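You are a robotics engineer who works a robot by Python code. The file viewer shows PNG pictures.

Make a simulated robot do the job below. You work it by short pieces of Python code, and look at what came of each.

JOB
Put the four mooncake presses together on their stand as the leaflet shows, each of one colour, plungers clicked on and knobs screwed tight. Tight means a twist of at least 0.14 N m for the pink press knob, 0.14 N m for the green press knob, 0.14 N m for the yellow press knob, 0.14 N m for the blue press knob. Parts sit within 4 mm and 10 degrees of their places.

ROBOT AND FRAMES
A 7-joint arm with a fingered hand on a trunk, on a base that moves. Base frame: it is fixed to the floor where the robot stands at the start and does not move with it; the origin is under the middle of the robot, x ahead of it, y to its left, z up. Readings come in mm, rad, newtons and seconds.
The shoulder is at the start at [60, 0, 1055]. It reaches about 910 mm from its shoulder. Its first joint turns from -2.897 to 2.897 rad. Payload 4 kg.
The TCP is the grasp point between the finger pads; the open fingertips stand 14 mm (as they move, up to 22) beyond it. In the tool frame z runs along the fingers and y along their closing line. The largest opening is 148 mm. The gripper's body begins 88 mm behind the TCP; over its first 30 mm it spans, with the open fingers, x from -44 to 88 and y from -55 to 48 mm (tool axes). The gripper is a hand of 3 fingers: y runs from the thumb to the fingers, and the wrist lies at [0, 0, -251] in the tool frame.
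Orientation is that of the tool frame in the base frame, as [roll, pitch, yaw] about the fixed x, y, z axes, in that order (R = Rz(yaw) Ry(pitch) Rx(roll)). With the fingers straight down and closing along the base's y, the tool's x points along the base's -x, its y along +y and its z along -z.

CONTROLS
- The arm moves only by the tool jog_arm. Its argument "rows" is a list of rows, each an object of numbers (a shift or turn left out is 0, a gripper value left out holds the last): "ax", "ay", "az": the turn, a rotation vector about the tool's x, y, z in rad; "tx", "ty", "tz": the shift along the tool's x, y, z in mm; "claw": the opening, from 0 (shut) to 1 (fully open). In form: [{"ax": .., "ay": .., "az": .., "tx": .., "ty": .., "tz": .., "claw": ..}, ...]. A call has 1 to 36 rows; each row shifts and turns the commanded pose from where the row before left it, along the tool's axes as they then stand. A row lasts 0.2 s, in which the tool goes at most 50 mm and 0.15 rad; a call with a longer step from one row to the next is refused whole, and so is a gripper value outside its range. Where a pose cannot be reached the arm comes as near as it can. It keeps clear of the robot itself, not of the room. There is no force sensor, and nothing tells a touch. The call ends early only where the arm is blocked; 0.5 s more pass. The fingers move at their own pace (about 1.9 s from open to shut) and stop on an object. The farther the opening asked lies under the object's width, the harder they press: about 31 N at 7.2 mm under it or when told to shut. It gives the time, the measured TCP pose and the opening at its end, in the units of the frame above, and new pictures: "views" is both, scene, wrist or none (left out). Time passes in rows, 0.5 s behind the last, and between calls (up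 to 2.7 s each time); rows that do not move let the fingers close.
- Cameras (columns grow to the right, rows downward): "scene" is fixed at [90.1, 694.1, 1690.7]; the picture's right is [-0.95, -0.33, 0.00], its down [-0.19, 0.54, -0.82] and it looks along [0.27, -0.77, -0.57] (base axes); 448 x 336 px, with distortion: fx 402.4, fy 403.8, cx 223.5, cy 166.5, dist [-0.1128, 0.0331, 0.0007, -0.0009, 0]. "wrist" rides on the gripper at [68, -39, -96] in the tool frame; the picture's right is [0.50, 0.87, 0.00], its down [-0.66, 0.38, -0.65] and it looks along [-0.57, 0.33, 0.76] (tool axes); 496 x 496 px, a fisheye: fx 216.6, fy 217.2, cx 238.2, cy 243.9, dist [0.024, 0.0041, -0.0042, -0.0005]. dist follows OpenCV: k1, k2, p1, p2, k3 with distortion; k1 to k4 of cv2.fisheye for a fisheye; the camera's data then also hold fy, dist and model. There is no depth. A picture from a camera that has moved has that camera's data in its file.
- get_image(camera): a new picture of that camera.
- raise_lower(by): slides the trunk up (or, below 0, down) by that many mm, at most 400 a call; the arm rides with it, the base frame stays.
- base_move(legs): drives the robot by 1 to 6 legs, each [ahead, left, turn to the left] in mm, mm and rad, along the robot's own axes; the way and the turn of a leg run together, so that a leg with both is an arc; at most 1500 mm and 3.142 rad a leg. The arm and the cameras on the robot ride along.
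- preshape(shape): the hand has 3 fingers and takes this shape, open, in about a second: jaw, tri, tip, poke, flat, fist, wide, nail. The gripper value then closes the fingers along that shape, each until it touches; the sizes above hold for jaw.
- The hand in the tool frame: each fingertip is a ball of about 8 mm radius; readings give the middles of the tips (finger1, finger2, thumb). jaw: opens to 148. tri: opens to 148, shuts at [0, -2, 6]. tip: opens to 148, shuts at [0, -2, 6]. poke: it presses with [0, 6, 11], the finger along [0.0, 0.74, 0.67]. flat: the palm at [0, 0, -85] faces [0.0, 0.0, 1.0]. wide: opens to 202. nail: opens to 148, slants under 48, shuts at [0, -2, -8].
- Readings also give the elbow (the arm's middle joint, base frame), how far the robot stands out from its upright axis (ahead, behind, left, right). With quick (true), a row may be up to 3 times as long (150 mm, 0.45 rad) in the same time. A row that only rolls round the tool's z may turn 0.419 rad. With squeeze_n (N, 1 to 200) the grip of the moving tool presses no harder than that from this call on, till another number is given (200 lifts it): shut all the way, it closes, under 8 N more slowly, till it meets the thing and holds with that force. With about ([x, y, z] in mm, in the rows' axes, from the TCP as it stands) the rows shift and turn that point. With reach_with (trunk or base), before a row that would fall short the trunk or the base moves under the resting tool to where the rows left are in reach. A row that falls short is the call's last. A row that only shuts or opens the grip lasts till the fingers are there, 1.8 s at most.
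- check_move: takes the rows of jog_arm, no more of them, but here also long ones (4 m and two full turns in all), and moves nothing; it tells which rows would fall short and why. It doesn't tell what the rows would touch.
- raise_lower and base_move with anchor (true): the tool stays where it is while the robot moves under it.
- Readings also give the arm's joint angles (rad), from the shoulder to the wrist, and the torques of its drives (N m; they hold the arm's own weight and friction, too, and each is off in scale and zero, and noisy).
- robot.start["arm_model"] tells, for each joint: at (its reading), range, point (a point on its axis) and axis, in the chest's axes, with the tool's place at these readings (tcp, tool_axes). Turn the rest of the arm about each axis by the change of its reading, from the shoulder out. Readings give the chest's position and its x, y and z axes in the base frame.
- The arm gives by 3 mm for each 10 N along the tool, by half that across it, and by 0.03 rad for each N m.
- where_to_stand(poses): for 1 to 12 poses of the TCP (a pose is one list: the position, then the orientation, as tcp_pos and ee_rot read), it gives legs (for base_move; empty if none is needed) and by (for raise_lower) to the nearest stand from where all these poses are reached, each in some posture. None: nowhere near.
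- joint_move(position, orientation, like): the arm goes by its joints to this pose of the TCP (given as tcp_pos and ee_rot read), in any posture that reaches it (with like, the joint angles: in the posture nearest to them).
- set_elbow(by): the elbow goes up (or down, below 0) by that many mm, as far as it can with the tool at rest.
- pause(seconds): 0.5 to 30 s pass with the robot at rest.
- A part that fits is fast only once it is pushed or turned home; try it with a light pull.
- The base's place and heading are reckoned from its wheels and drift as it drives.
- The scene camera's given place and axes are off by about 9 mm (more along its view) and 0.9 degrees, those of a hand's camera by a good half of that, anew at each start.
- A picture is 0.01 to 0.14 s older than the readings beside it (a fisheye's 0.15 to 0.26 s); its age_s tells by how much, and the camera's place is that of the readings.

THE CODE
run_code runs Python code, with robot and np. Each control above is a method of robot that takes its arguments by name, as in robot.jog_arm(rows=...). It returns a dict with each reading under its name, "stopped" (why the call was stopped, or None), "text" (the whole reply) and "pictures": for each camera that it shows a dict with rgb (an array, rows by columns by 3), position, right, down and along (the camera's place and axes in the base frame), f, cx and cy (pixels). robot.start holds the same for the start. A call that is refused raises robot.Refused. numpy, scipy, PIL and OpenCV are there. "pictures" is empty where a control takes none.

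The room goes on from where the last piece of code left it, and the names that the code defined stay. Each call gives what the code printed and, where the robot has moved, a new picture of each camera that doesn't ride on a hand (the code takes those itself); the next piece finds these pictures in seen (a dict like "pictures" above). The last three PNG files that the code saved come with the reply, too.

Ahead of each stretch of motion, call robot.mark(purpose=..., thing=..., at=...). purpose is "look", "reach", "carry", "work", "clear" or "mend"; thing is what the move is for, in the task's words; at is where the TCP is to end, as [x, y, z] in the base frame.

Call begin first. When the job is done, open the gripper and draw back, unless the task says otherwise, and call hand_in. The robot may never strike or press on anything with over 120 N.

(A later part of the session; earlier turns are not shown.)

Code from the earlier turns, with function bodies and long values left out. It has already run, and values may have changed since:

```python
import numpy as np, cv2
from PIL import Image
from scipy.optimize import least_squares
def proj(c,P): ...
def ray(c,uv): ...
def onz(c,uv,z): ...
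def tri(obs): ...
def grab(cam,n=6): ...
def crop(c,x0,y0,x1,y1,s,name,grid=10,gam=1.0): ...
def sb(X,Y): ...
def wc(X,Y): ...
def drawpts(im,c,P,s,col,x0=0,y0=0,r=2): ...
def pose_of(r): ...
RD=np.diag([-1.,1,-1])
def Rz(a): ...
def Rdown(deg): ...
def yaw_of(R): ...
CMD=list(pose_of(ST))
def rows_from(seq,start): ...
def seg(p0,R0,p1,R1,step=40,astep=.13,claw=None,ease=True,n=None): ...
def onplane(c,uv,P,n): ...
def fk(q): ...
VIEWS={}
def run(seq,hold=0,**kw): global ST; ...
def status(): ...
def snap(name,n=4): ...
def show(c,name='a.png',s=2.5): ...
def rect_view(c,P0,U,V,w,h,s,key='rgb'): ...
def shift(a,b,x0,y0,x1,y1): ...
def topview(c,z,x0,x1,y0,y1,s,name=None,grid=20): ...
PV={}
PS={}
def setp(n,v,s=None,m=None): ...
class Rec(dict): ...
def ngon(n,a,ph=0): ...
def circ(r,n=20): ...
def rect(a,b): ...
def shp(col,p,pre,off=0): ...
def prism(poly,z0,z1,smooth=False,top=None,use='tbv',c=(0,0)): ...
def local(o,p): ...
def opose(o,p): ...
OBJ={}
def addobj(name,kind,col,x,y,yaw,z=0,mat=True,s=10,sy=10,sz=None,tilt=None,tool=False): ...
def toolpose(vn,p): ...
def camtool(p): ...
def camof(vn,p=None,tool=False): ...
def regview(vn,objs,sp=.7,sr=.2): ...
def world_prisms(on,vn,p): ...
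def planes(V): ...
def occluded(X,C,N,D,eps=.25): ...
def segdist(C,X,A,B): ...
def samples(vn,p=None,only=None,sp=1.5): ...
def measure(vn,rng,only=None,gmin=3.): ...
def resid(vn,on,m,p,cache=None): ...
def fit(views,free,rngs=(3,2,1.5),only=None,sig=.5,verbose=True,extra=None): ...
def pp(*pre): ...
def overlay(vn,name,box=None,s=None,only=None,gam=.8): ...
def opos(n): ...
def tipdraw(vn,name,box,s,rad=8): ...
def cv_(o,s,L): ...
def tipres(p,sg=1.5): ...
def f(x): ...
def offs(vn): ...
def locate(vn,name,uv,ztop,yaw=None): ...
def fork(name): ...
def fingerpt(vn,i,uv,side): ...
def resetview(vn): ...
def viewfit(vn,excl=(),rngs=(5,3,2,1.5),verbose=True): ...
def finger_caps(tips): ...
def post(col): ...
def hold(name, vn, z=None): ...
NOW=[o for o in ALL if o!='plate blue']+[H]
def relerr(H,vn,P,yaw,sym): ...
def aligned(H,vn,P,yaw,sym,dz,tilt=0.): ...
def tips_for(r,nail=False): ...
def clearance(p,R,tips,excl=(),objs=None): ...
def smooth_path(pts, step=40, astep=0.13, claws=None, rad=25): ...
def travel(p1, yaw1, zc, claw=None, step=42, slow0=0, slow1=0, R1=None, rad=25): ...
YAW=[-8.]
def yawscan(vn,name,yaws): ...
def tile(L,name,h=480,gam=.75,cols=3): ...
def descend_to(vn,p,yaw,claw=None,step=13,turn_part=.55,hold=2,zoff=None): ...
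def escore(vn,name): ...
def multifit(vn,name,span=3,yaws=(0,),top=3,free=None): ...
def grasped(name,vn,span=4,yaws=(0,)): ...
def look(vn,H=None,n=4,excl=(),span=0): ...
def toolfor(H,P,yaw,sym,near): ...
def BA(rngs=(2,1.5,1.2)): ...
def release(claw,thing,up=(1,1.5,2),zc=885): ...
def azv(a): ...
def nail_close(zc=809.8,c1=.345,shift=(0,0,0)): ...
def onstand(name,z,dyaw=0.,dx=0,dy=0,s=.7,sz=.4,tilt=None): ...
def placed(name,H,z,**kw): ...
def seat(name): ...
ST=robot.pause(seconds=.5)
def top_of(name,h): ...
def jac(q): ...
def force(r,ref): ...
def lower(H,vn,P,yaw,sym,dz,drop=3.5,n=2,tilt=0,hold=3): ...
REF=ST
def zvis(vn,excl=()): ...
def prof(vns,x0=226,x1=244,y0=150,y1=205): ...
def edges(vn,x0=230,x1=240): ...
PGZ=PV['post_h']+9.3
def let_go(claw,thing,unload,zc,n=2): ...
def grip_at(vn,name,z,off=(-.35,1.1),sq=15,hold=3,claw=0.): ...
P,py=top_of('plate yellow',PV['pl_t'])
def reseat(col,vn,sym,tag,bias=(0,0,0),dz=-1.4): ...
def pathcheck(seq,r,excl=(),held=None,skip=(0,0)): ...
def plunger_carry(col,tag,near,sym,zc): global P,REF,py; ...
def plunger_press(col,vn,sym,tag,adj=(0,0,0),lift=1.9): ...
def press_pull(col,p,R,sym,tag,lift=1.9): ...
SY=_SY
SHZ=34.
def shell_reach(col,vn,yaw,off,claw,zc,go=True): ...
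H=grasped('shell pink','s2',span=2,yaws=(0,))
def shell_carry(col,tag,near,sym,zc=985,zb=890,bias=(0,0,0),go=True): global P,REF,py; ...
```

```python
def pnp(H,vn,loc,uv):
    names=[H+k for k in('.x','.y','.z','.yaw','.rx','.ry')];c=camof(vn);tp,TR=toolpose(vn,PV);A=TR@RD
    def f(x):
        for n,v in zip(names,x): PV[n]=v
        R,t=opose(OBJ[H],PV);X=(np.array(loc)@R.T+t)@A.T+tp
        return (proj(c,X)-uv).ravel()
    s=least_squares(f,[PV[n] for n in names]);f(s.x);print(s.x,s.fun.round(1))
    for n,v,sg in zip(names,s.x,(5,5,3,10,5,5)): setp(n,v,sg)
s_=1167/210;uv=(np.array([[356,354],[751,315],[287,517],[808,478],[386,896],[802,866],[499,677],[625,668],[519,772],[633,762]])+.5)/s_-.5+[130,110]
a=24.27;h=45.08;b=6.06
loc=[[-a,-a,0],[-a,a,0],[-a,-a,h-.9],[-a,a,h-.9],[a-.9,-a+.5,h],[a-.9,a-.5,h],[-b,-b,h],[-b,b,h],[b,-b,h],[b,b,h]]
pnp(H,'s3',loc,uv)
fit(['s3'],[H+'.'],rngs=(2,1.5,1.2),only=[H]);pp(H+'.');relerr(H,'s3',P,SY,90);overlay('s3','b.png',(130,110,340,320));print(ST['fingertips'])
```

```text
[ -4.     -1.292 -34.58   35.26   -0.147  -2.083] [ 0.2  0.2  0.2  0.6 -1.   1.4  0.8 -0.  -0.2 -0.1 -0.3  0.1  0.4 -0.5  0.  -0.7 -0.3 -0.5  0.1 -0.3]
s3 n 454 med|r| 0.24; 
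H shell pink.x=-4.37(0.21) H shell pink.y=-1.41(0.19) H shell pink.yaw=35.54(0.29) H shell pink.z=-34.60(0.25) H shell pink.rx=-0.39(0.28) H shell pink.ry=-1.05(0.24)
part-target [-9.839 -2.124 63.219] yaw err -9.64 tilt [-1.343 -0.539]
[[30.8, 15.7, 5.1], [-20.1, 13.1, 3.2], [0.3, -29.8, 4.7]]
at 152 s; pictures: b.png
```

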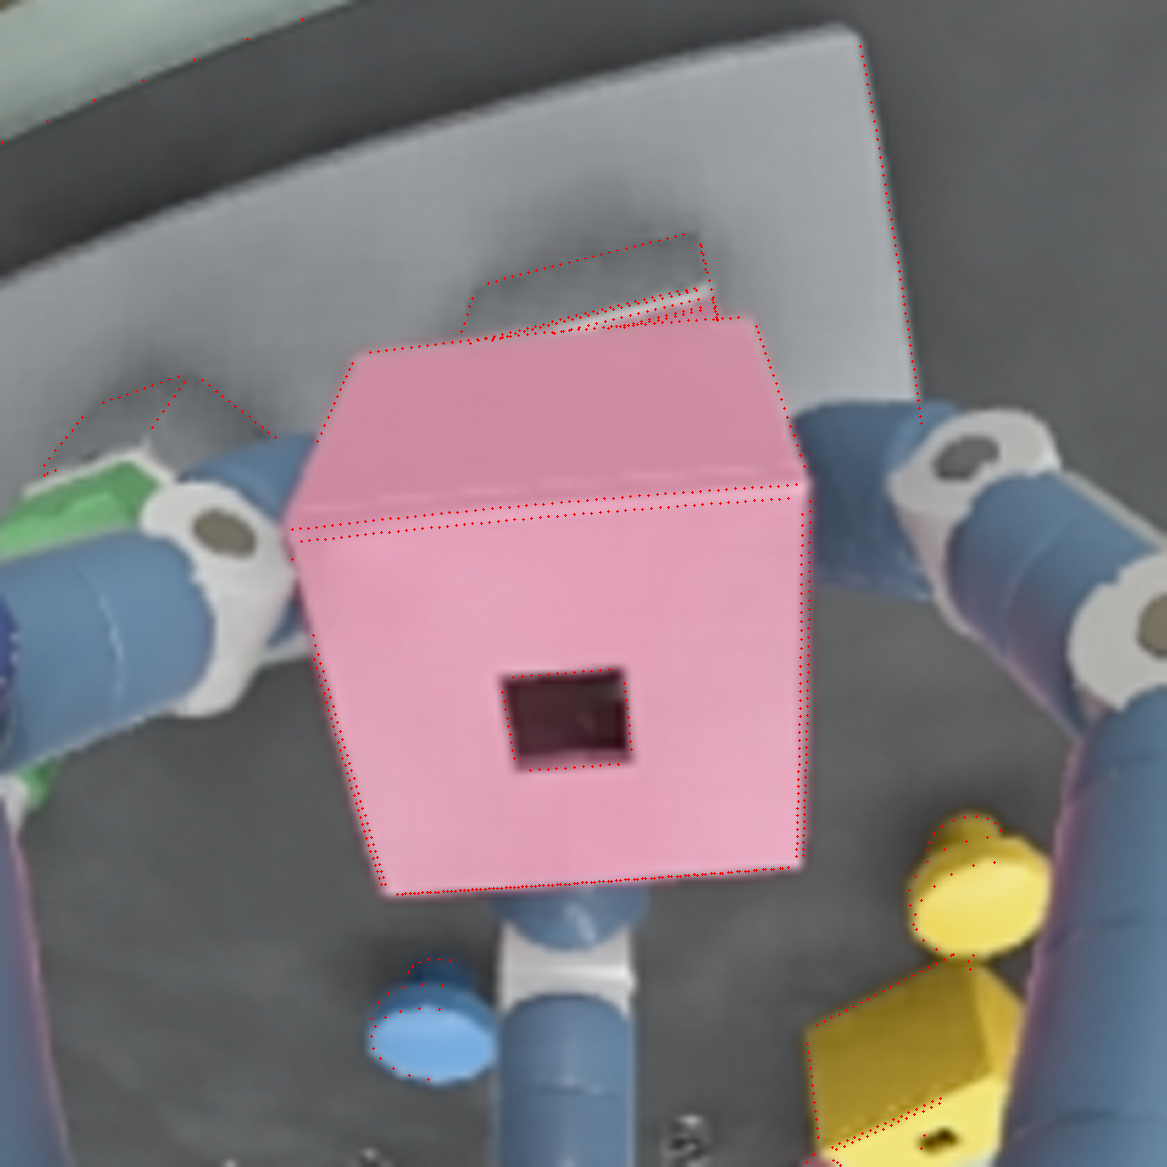

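```python
p,R=aligned(H,'s3',P,SY,90,60.,tilt=1.)
run(seg(CMD[0],CMD[1],p,R,n=3,ease=False),hold=3)
look('s4',H,excl=['plunger pink','plate pink'],span=1);relerr(H,'s4',P,SY,90);overlay('s4','b.png',(130,110,340,320));print(ST['fingertips'])
```

```text
part-target [-9.839 -2.124 63.219] yaw err -9.64 tilt [-1.343 -0.539]
t 152.9 tcp [ 447.4 -172.2  920.9] err [-0.728 -0.1   -0.357] yaw -40.61 rerr [-0.116 -0.202 -0.212] w 49.9 q [-1.21, 0.325, -0.908, 2.147, 0.379, 0.831, -0.801] tau [-0.18, -7.89, -0.59, -4.56, -0.13, 0.23, 0.15] chest [59.1, -320.7, 1056.2]
s4 n 1310 med|r| 0.29; 
scores [0.43, 0.43, 0.49] H shell pink.x=-4.43(0.20) H shell pink.y=-1.19(0.19) H shell pink.yaw=35.74(0.28) H shell pink.z=-34.64(0.25) H shell pink.rx=-0.52(0.28) H shell pink.ry=-0.67(0.23)
part-target [-0.129 -0.298 58.68 ] yaw err 0.15 tilt [0.295 0.374]
[[30.8, 15.7, 5.1], [-22.7, 13.7, 3.7], [0.3, -29.8, 4.7]]
at 153 s; pictures: scene, b.png
```

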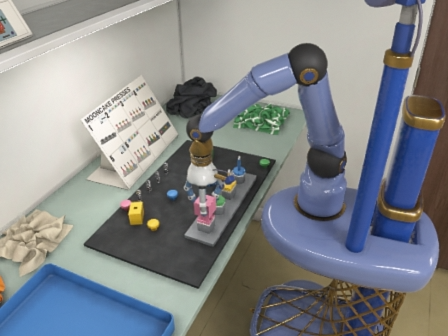

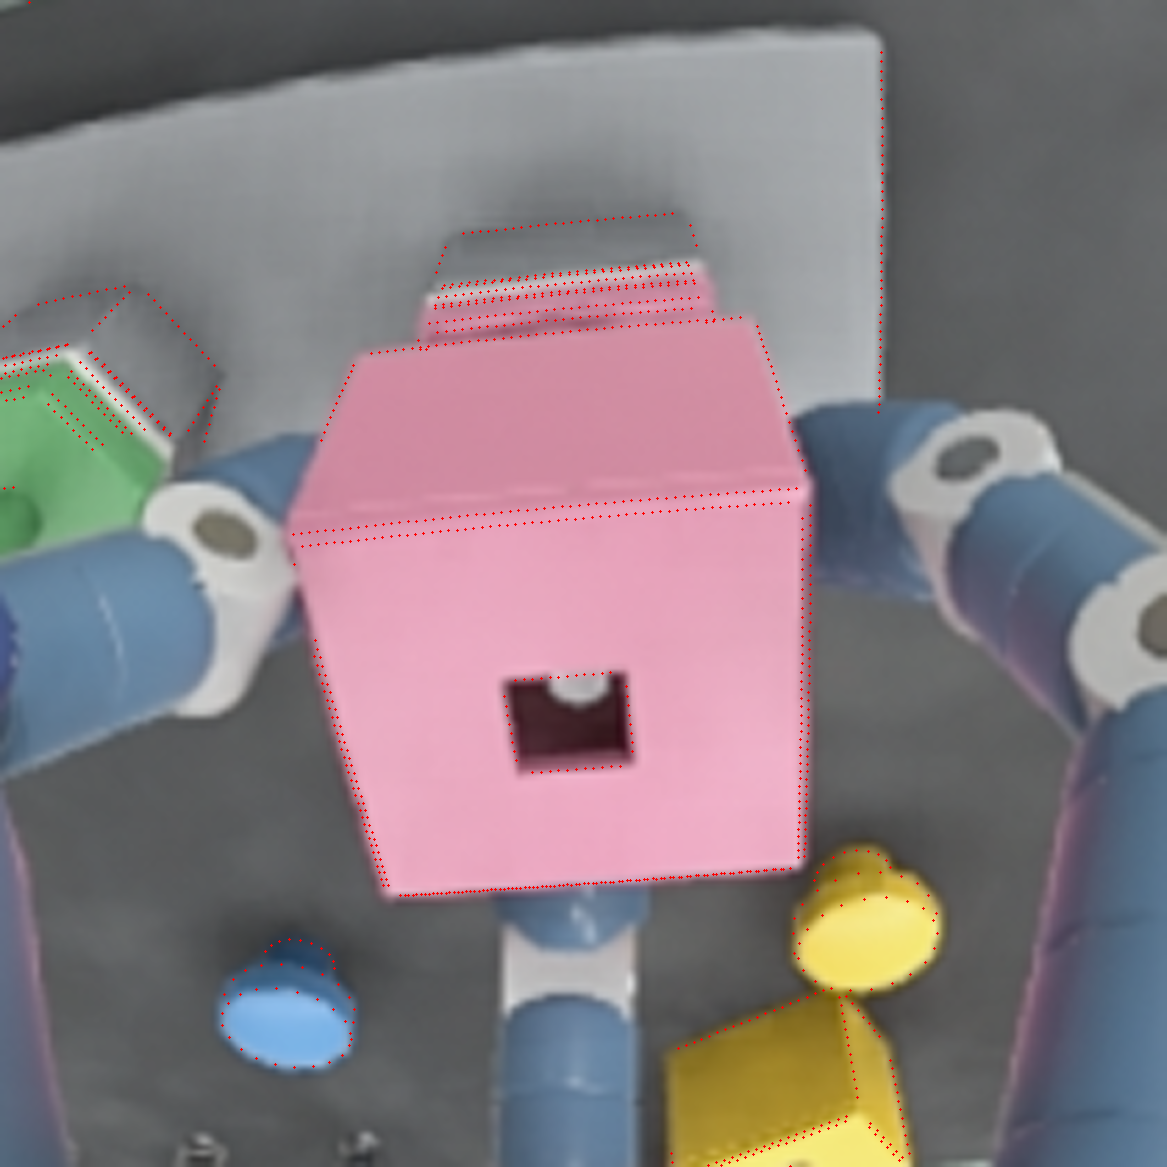

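```python
def tipshow(vn,col,box,name='b.png'):
    im=overlay(vn,None,box);s=im.shape[1]/(box[2]-box[0]);R,t=opose(OBJ['plunger '+col],PV)
    X=np.c_[circ(PV['tip_r'],24),np.full(24,PV['tip_h'])]@R.T+t
    for u,w in proj(camof(vn),X): cv2.circle(im,(int(round((u-box[0]+.5)*s-.5)),int(round((w-box[1]+.5)*s-.5))),2,(0,255,0),-1)
    Image.fromarray(im).save(name)
tipshow('s4','pink',(205,210,260,260));pp('tip_','rod_','plunger pink.')
```

```text
tip_r=2.99(0.03) tip_h=64.01(0.05) tip_rb=3.85(0.03)
rod_r=5.18(0.02) rod_h=52.07(3.00)
plunger pink.x=0.00(0.04) plunger pink.y=134.84(0.07) plunger pink.yaw=0.00(0.26) plunger pink.z=52.18(0.00)
at 153 s; pictures: b.png
```

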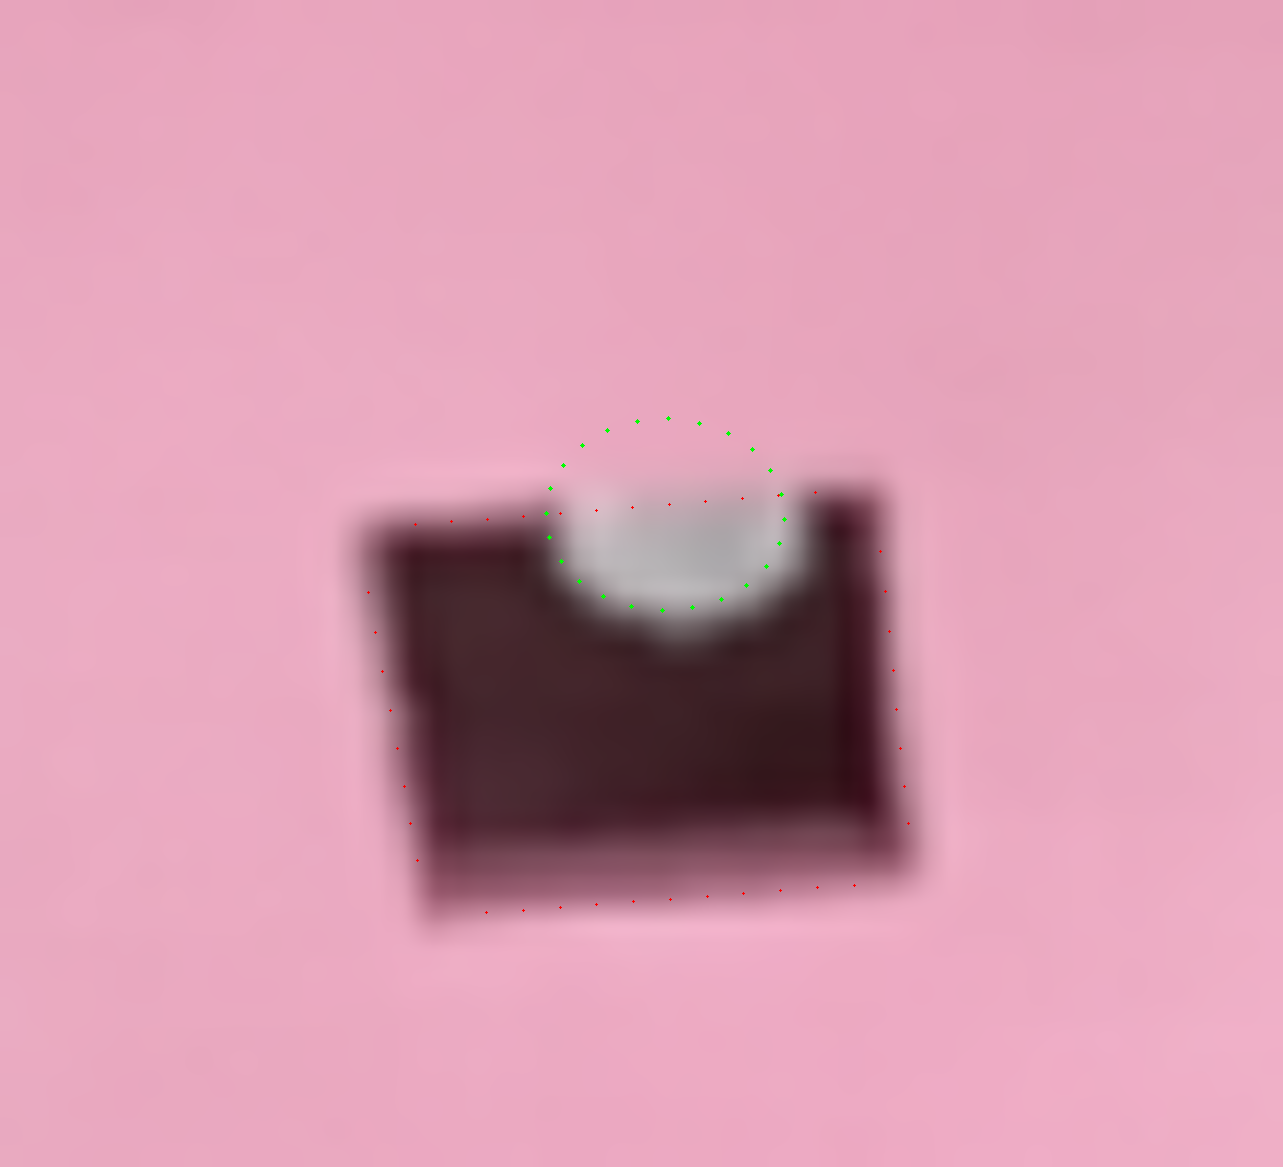

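```python
r=lower(H,'s4',P+[0,.15,0],SY,90,44.,drop=3,n=2);print(force(r,REF))
look('s5',H,excl=['plunger pink','plate pink']);relerr(H,'s5',P,SY,90);tipshow('s5','pink',(130,110,340,320))
```

```text
part-target [-0.129 -0.448 58.68 ] yaw err 0.15 tilt [0.295 0.374]
t 154.2 tcp [ 448.3 -171.   906.3] err [ 0.051  0.664 -0.277] yaw -40.61 rerr [-0.116 -0.202 -0.06 ] w 50.7 q [-1.175, 0.361, -0.873, 2.159, 0.421, 0.796, -0.836] tau [-0.08, -8.38, -0.75, -4.05, -0.13, 0.12, 0.11] chest [59.1, -320.7, 1056.2]
[ 0.339  0.176 -1.659]
s5 n 1284 med|r| 0.27; 
s5 n 416 med|r| 0.26; 
H shell pink.x=-4.66(0.24) H shell pink.y=-1.47(0.19) H shell pink.yaw=35.47(0.30) H shell pink.z=-34.37(0.30) H shell pink.rx=-0.18(0.29) H shell pink.ry=0.19(0.25)
part-target [ 0.914  0.463 44.644] yaw err -0.17 tilt [1.141 0.84 ]
at 154 s; pictures: scene, b.png
```

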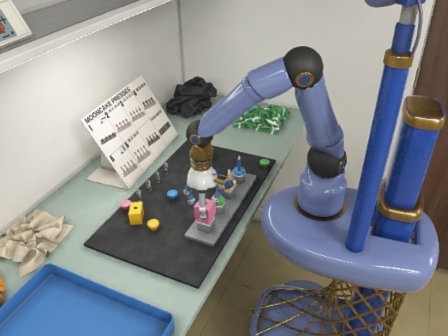

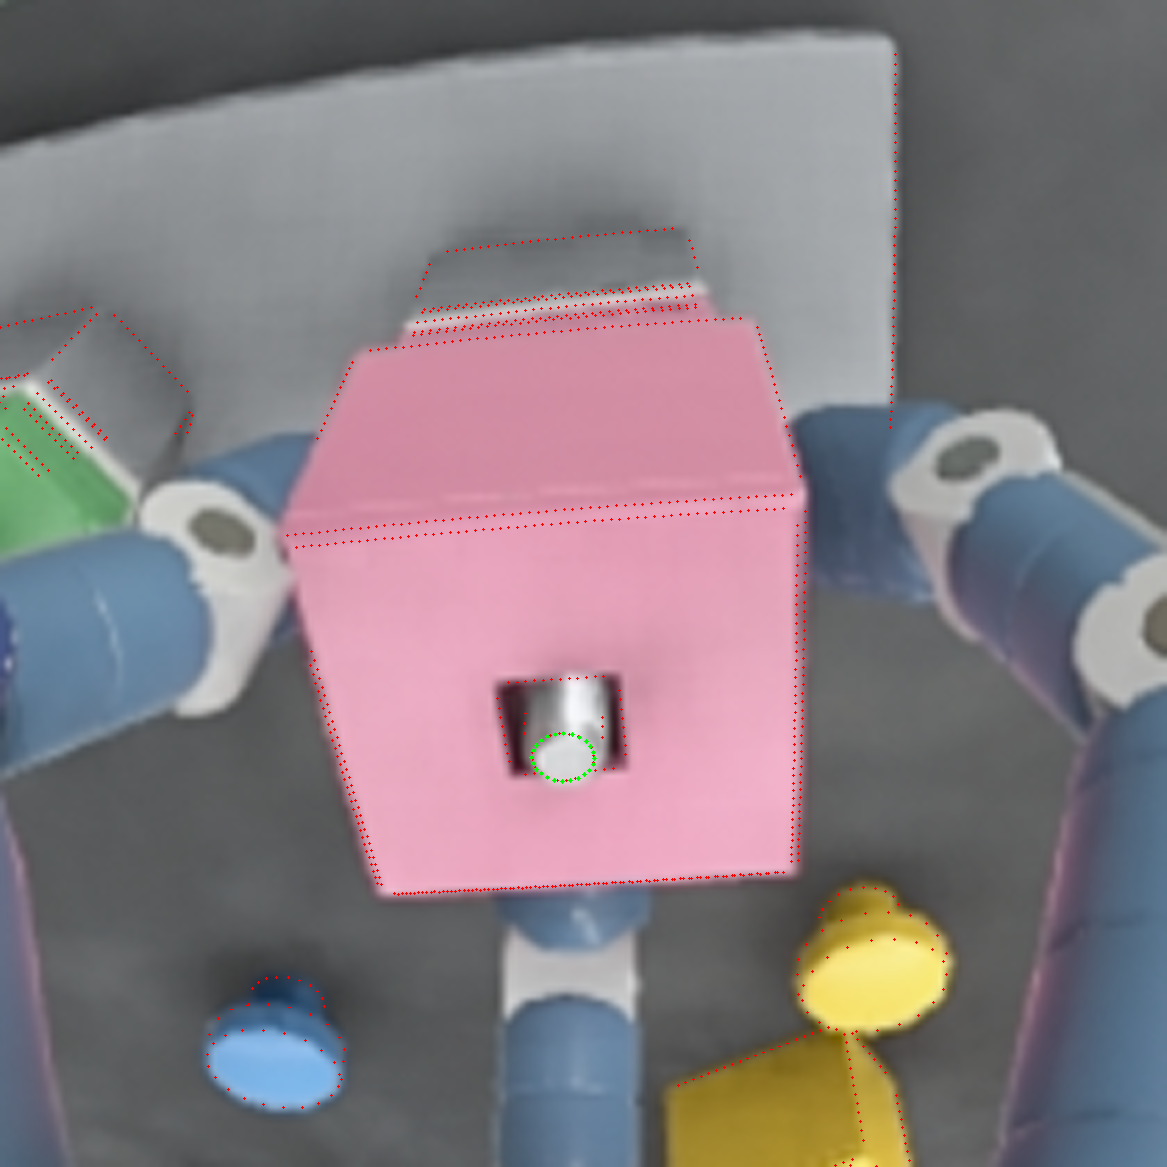

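```python
r=lower(H,'s5',P,SY,90,35.,drop=1.5,n=2,tilt=.7);print(force(r,REF))
look('s6',H,excl=['plunger pink','plate pink']);relerr(H,'s6',P,SY,90);tipshow('s6','pink',(130,110,340,320))
```

```text
part-target [ 0.914  0.463 44.644] yaw err -0.17 tilt [1.141 0.84 ]
t 155.5 tcp [ 448.4 -171.5  897.1] err [1.41  0.135 0.086] yaw -40.60 rerr [ 0.124 -0.267 -0.232] w 50.4 q [-1.173, 0.375, -0.86, 2.176, 0.431, 0.757, -0.838] tau [0.34, -7.99, -0.59, -3.86, -0.06, 0.12, 0.06] chest [59.1, -320.7, 1056.2]
[ 0.233  0.17  -0.471]
s6 n 1254 med|r| 0.29; 
s6 n 420 med|r| 0.29; 
H shell pink.x=-4.89(0.24) H shell pink.y=-1.64(0.19) H shell pink.yaw=35.22(0.29) H shell pink.z=-34.55(0.30) H shell pink.rx=-0.60(0.30) H shell pink.ry=0.93(0.26)
part-target [ 0.052  0.799 35.643] yaw err -0.39 tilt [0.732 0.939]
at 156 s; pictures: scene, b.png
```

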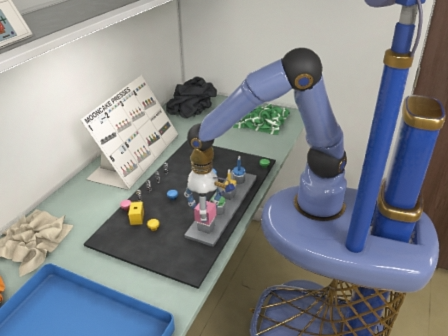

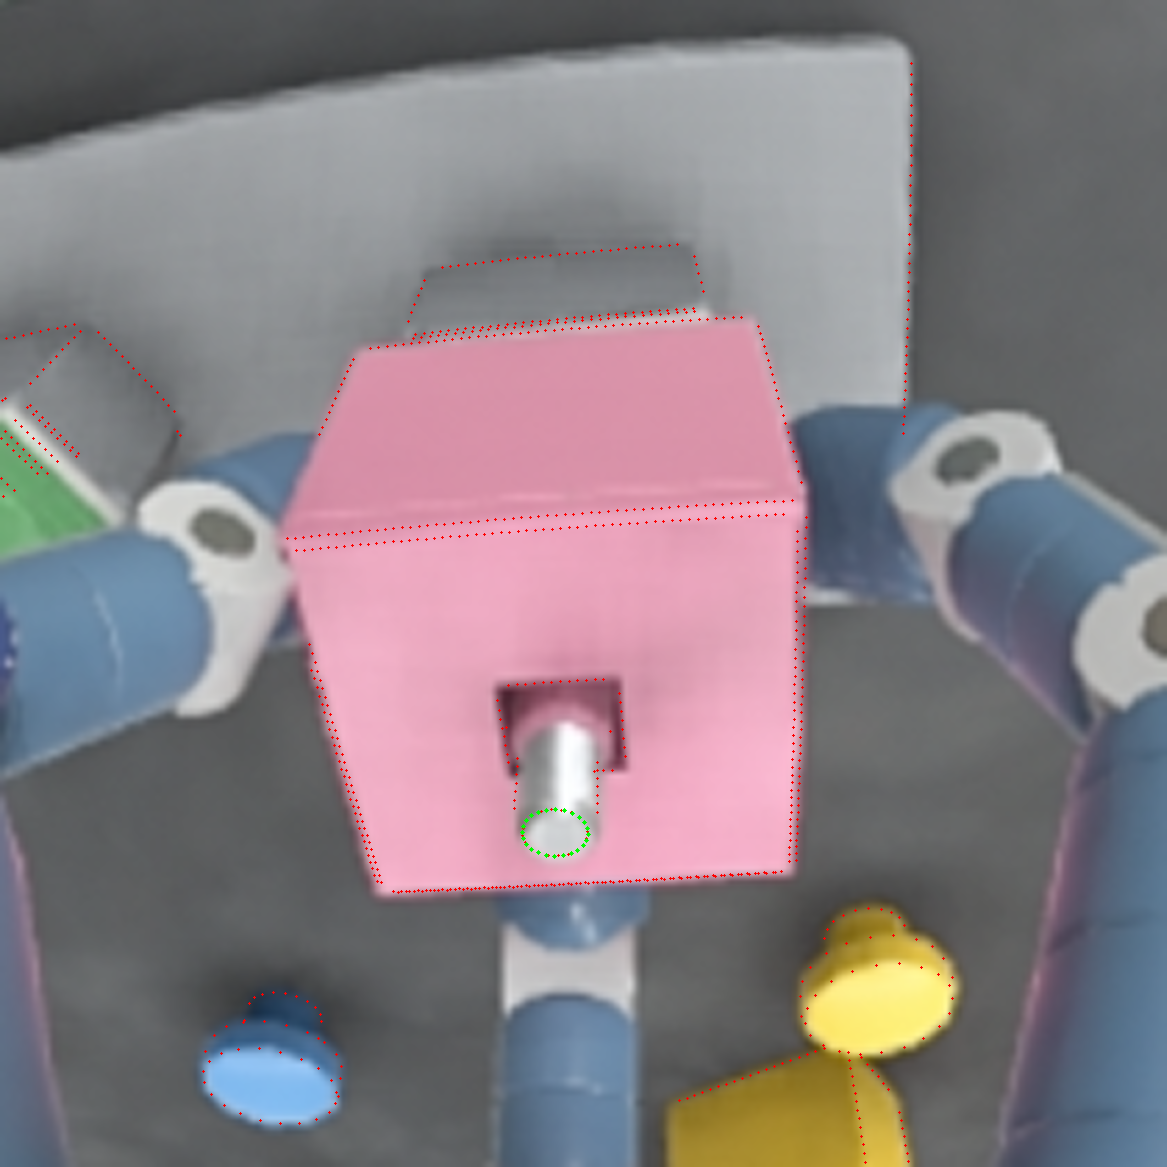

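```python
p,R=aligned(H,'s6',P+[0,.3,0],SY,90,18.,tilt=.5)
r=run(seg(CMD[0],CMD[1],p,R,n=3,ease=False));F=force(r,REF);print(F)
if F[2]<6:
    r=run([(p-[0,0,u],R,None) for u in (7,13,18,20.5)],hold=3);print(force(r,REF))
look('s7',H,excl=['plunger pink','plate pink']);relerr(H,'s7',P,SY,90);tipshow('s7','pink',(130,110,340,320))
```

```text
part-target [ 0.052  0.499 35.643] yaw err -0.39 tilt [0.732 0.939]
t 156.5 tcp [ 445.1 -170.8  880.1] err [-1.568  1.083  0.678] yaw -40.14 rerr [-0.061 -0.005 -0.158] w 50.4 q [-1.147, 0.414, -0.819, 2.196, 0.468, 0.707, -0.869] tau [-0.4, -9.04, -0.64, -3.06, -0.1, 0.25, 0.12] chest [59.1, -320.7, 1056.2]
[ 1.361  0.236 -1.577]
t 158.0 tcp [ 446.  -171.3  861.4] err [-0.668  0.583  2.478] yaw -40.14 rerr [-0.025  0.039 -0.158] w 50.5 q [-1.098, 0.454, -0.768, 2.204, 0.518, 0.661, -0.915] tau [-0.12, -8.43, -0.78, -3.14, -0.15, 0.2, 0.13] chest [59.0, -320.7, 1056.2]
[ 1.007  0.668 -1.056]
s7 n 954 med|r| 0.25; 
s7 n 394 med|r| 0.23; 
H shell pink.x=-4.43(0.18) H shell pink.y=-1.75(0.17) H shell pink.yaw=34.80(0.25) H shell pink.z=-34.61(0.31) H shell pink.rx=-0.43(0.28) H shell pink.ry=0.55(0.21)
part-target [-0.52  -0.143 -1.279] yaw err -0.34 tilt [0.146 0.35 ]
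at 158 s; pictures: scene, b.png
```

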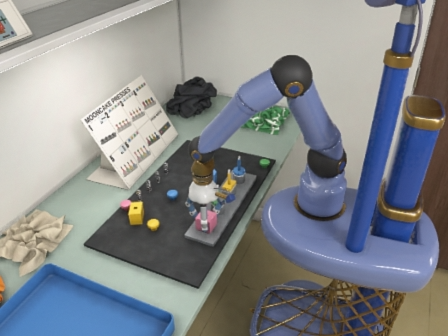

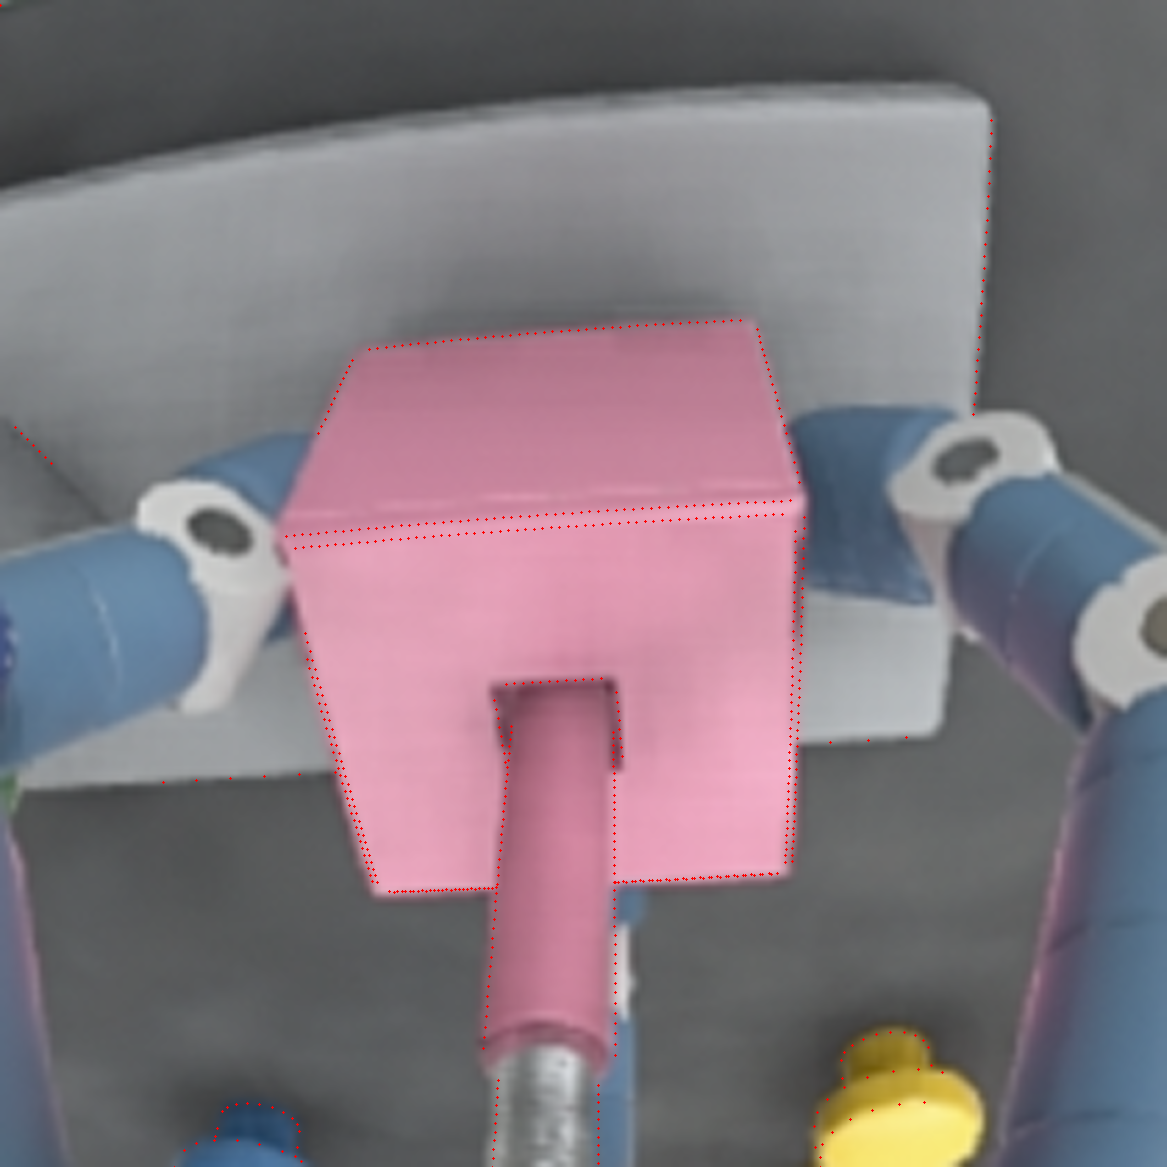

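```python
r=run([(CMD[0]+[.2,0,-2.5],CMD[1],None)],hold=2);print(force(r,REF))
look('s8',H,excl=['plunger pink','plate pink']);relerr(H,'s8',P,SY,90)
```

```text
t 158.7 tcp [ 447.3 -170.9  860.8] err [0.432 0.983 4.378] yaw -40.03 rerr [-0.002  0.244 -0.044] w 50.9 q [-1.091, 0.457, -0.764, 2.203, 0.522, 0.661, -0.92] tau [0.53, -6.69, -0.68, -1.86, -0.34, 0.06, 0.08] chest [58.7, -320.7, 1056.2]
[0.496 1.984 4.67 ]
s8 n 950 med|r| 0.25; 
s8 n 402 med|r| 0.23; 
H shell pink.x=-4.41(0.19) H shell pink.y=-1.69(0.18) H shell pink.yaw=34.73(0.26) H shell pink.z=-33.94(0.30) H shell pink.rx=-0.39(0.29) H shell pink.ry=0.41(0.22)
part-target [-0.308 -0.337 -1.358] yaw err -0.37 tilt [0.111 0.31 ]
at 159 s; pictures: scene
```

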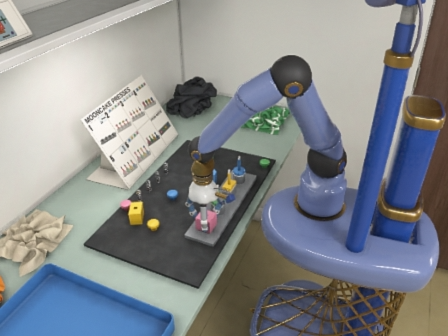

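```python
SHS=825.6-PV['mat_z']
def chk(seq):
    rows=rows_from(seq,CMD)[:36];r=robot.check_move(rows=rows);print(r['text'][:300])
y0=YAW[0];t=opos('shell yellow');t[2]=841;chk(travel(t,22.8,958));YAW[0]=y0
print(clearance(t-Rz(np.radians(22.8))@[-.35,6.8,0],Rdown(22.8),tips_for(45),['shell yellow']))
let_go(.45,'pink shell',2.,958,n=1)
placed('shell pink',H,SHS)
shell_reach('yellow','t1',PV['shell yellow.yaw'],(-.35,6.8),.5,958)
```

```text
every row is in reach
fingertips at the last pose, as now bent (base frame): [[645.0, -149.0, 837.0], [694.0, -131.0, 837.0], [691.0, -180.0, 838.0]]
[(11.4, 'knob yellow'), (13.3, 'knob pink')]
t 160.2 tcp [ 446.2 -171.6  858.4] err [-0.668  0.283 -0.022] yaw -40.03 rerr [ 0.012  0.082 -0.044] w 67.2 q [-1.094, 0.456, -0.763, 2.21, 0.524, 0.654, -0.918] tau [-0.09, -9.43, -0.85, -3.46, -0.12, 0.15, 0.13] chest [59.0, -320.7, 1056.1]
min clearance (11.7, 'knob yellow', 14) of 15
[ 682.038 -158.185  841.169] [(6.2, 'shell yellow'), (11.5, 'knob yellow')]
t 163.9 tcp [ 681.4 -157.9  842.8] err [-0.638  0.285  1.131] yaw 22.67 rerr [-0.243 -0.102 -0.152] w 73.9 q [-0.552, 0.979, -0.497, 1.192, 0.463, 1.079, -1.943] tau [-0.06, -18.06, -1.5, -4.42, -0.19, 0.05, 0.11] chest [59.2, -320.7, 1056.1]
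t1 n 98 med|r| 0.08; 
t1 n 448 med|r| 0.19; 
shell yellow.x=679.39(0.05) shell yellow.y=-152.21(0.07) shell yellow.yaw=22.65(0.19) shell yellow.z=0.00(0.00)
at 164 s; pictures: scene, a.png
```

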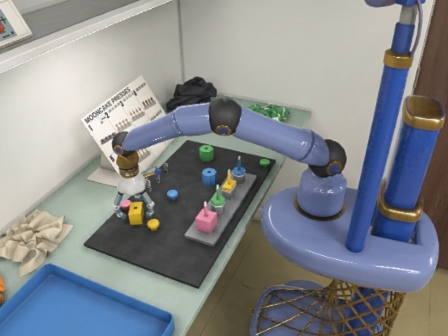

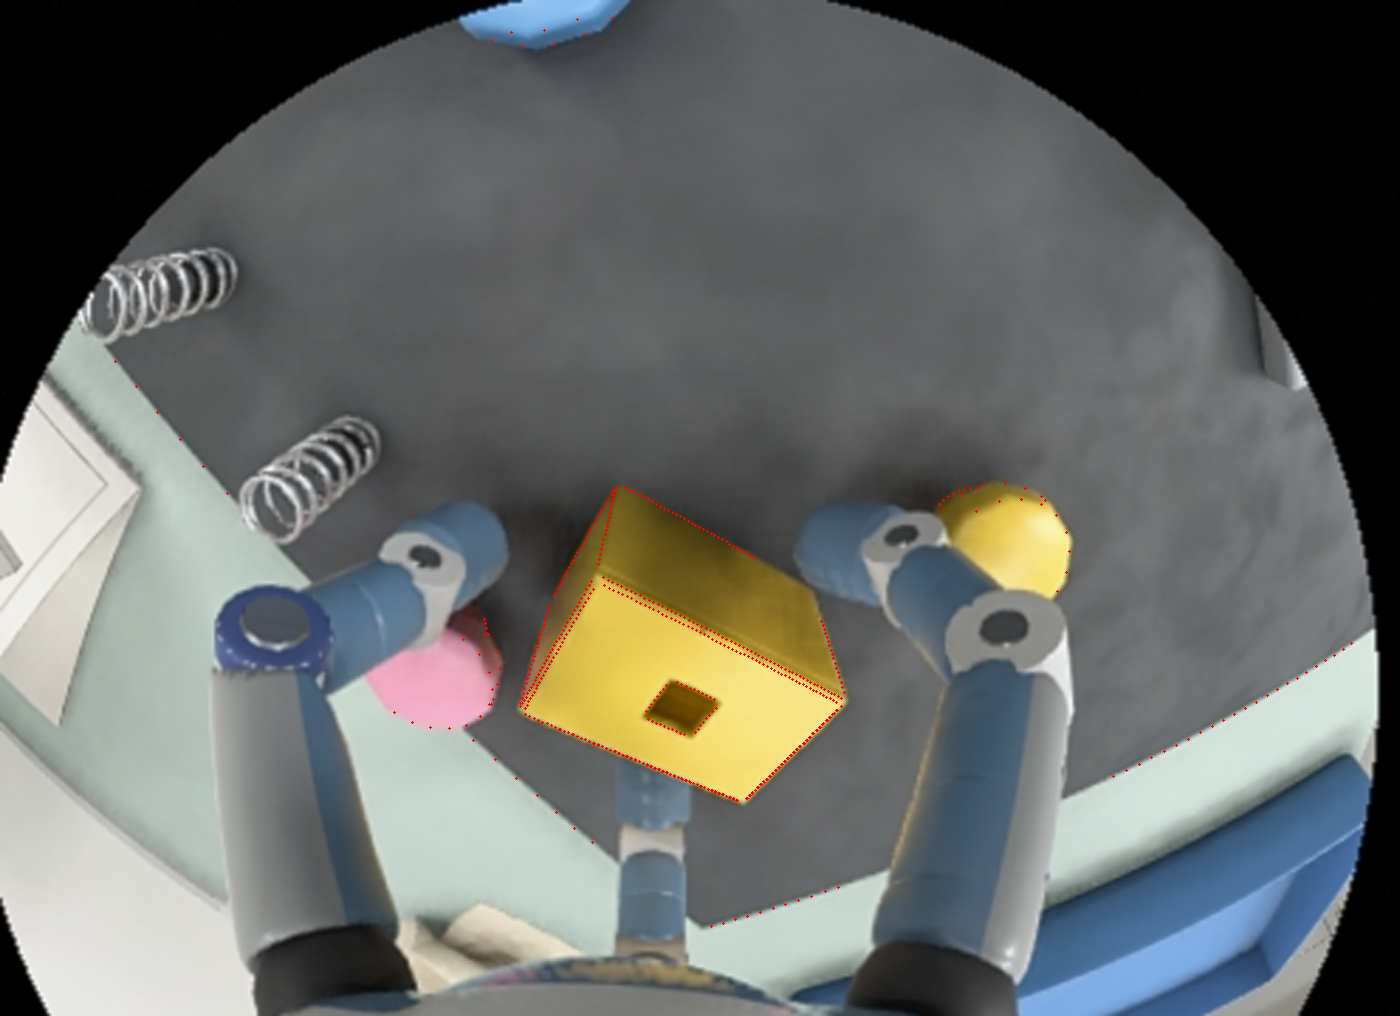

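```python
grip_at('t1','shell yellow',PV['mat_z']+SHZ,off=(-.35,6.8),sq=15,hold=3)
H=grasped('shell yellow','t2',span=2,yaws=(0,));overlay('t2','a.png',(130,130,340,320))
```

```text
corr [-0.296  0.958 -0.759]
t 166.3 tcp [ 681.6 -157.6  842. ] err [-0.142 -0.372  1.09 ] yaw 22.67 rerr [-0.296 -0.124 -0.152] w 42.9 q [-0.553, 0.981, -0.497, 1.192, 0.463, 1.077, -1.941] tau [-0.06, -17.88, -1.53, -4.92, -0.14, 0.13, 0.1] chest [59.2, -320.7, 1056.1]
[[24.1, 14.1, 5.1], [-25.3, 13.8, 4.9], [-0.4, -25.2, 5.3]]
t2 n 90 med|r| 0.09; 
scores [0.54, 0.6, 0.6] shell yellow.x=680.48(0.07) shell yellow.y=-149.62(0.11) shell yellow.yaw=21.56(0.23) shell yellow.z=0.00(0.00)
H shell yellow.x=1.41(0.00) H shell yellow.y=8.87(0.00) H shell yellow.yaw=-1.14(0.00) H shell yellow.z=-33.48(0.00) H shell yellow.rx=0.00(0.00) H shell yellow.ry=0.00(0.00)
at 166 s; pictures: scene, a.png
```

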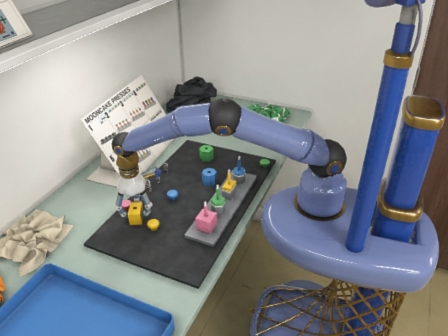

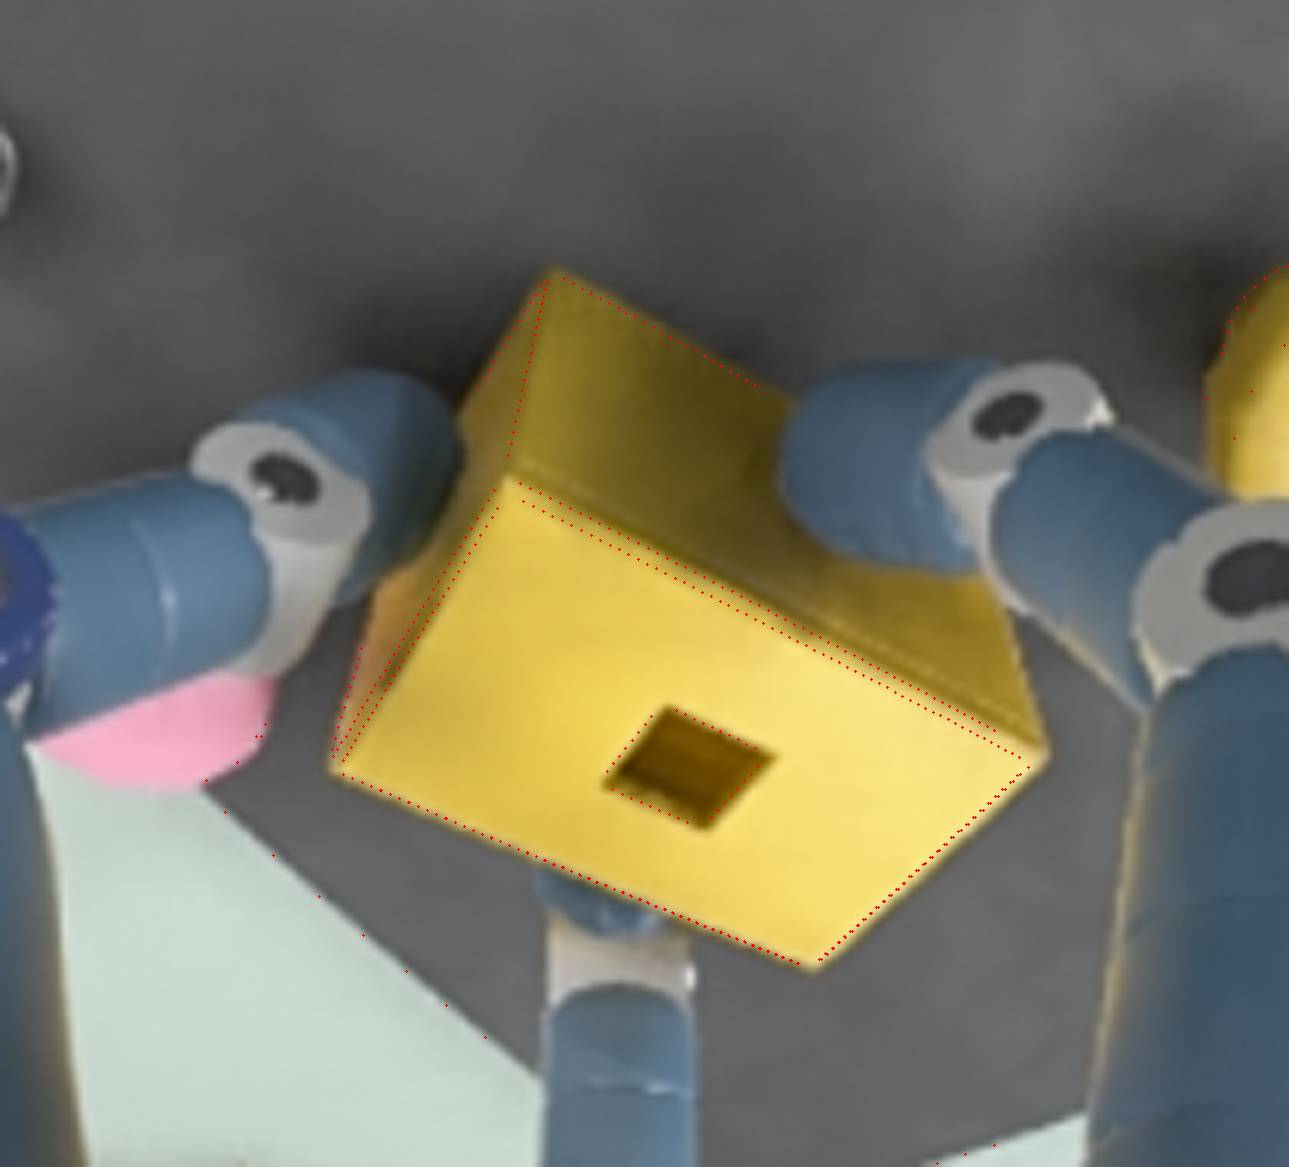

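```python
def heldfit(H,vn,wide=False):
    keys=[H+k for k in('.x','.y','.z','.yaw','.rx','.ry')]
    for n,s in zip(keys,(5,5,1.,10,3,3)): setp(n,PV[n],s)
    k0={n:PV[n] for n in keys};best=[];rs=np.random.RandomState(0)
    starts=[np.zeros(6)]+[rs.randn(6)*np.array([1.2,1.2,.5,1.5,1.2,1.2])*(3 if wide else 1) for i in range(24 if wide else 6)]
    for d in starts:
        for n,e in zip(keys,d): PV[n]=k0[n]+e
        try: fit([vn],[H+'.'],rngs=(7,4,2.5,1.5,1.2) if wide else (4,2.5,1.5,1.2),only=[H],verbose=False)
        except Exception as e: continue
        best.append((escore(vn,H),{n:PV[n] for n in keys}))
    best.sort(key=lambda b:b[0]);PV.update(best[0][1]);print('scores',[round(b[0],2) for b in best[:5]],end=' ');pp(H+'.')
    if best[0][0]>.7 and not wide:
        PV.update(k0);return heldfit(H,vn,True)
    return best[0][0]
VIEWS['t2']['objs']=list(NOW);heldfit(H,'t2');overlay('t2','a.png',(130,130,340,320))
```

```text
scores [0.31, 0.31, 0.31, 0.31, 0.32] H shell yellow.x=0.13(0.21) H shell yellow.y=8.35(0.15) H shell yellow.yaw=-1.49(0.23) H shell yellow.z=-32.33(0.26) H shell yellow.rx=-0.37(0.25) H shell yellow.ry=0.63(0.16)
at 166 s; pictures: a.png
```

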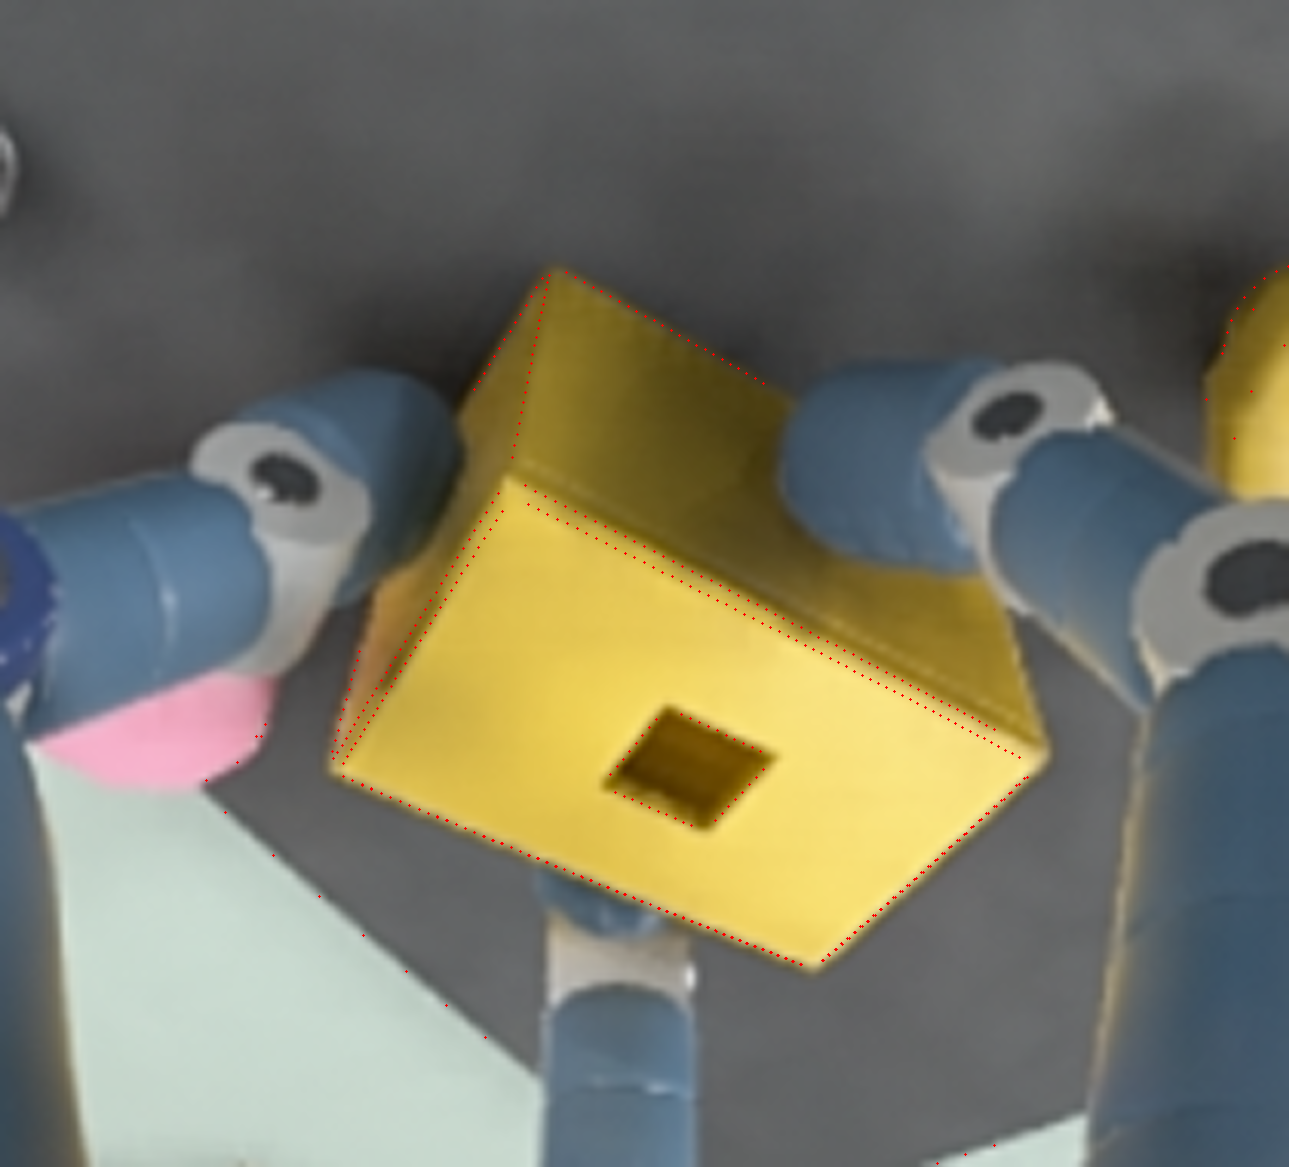

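```python
def shell_carry(col,tag,near,sym,zc=985,zb=888,bias=(0,0,0),go=True,r=30):
    global REF,P,py
    P,py=top_of('plunger '+col,0);P[2]=PV['mat_z']+SHS
    p,y=toolfor(H,[P[0],P[1],zb],SY,sym,near);pe=toolfor(H,P,SY,sym,near)[0];print(p,y,py)
    for rr in (r,r+5): print('end clearance',rr,clearance(pe,Rdown(y),tips_for(rr),['plunger '+col,'plate '+col]))
    y0=YAW[0];seq=travel(p-bias,y,zc,rad=16,slow0=1)
    if pathcheck(seq,r,['plunger '+col,'plate '+col],held=(36,PV[H+'.z']),skip=(2,1))<6 or not go: YAW[0]=y0;return
    robot.mark(purpose='carry',thing=col+' shell',at=list(pe))
    r=run(seq,hold=3);REF=r;shell_look(col,tag,sym)
def shell_look(col,tag,sym):
    look(tag,excl=['plunger '+col,'plate '+col]);heldfit(H,tag);e=relerr(H,tag,P,SY,sym);tipshow(tag,col,(130,110,340,320));return e
shell_carry('yellow','t3',-5,180,r=27)
```

```text
[ 426.431 -357.557  920.331] -3.4118817751225436 -4.904788590377404
end clearance 27 [(-6.2, 'stand'), (7.7, 'plunger blue')]
end clearance 32 [(-1.8, 'stand'), (3.8, 'plunger blue')]
min clearance (32.9, 'plunger blue', 13) of 15
t 170.2 tcp [ 426.1 -357.6  920.3] err [-0.331 -0.043 -0.031] yaw -3.47 rerr [-0.148  0.009 -0.06 ] w 41.6 q [-0.691, 0.129, -0.846, 2.323, 0.141, 0.737, -1.772] tau [-0.09, -5.62, 0.56, -4.32, -0.18, 0.13, 0.12] chest [59.0, -320.8, 1056.3]
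t3 n 920 med|r| 0.31; 
scores [0.33, 0.53, 0.53, 0.56, 0.62] H shell yellow.x=0.17(0.18) H shell yellow.y=9.56(0.24) H shell yellow.yaw=-1.79(0.23) H shell yellow.z=-31.89(0.32) H shell yellow.rx=-0.51(0.26) H shell yellow.ry=0.58(0.17)
part-target [-0.934 -0.211 62.415] yaw err -0.24 tilt [-0.544  0.362]
at 170 s; pictures: scene, b.png
```

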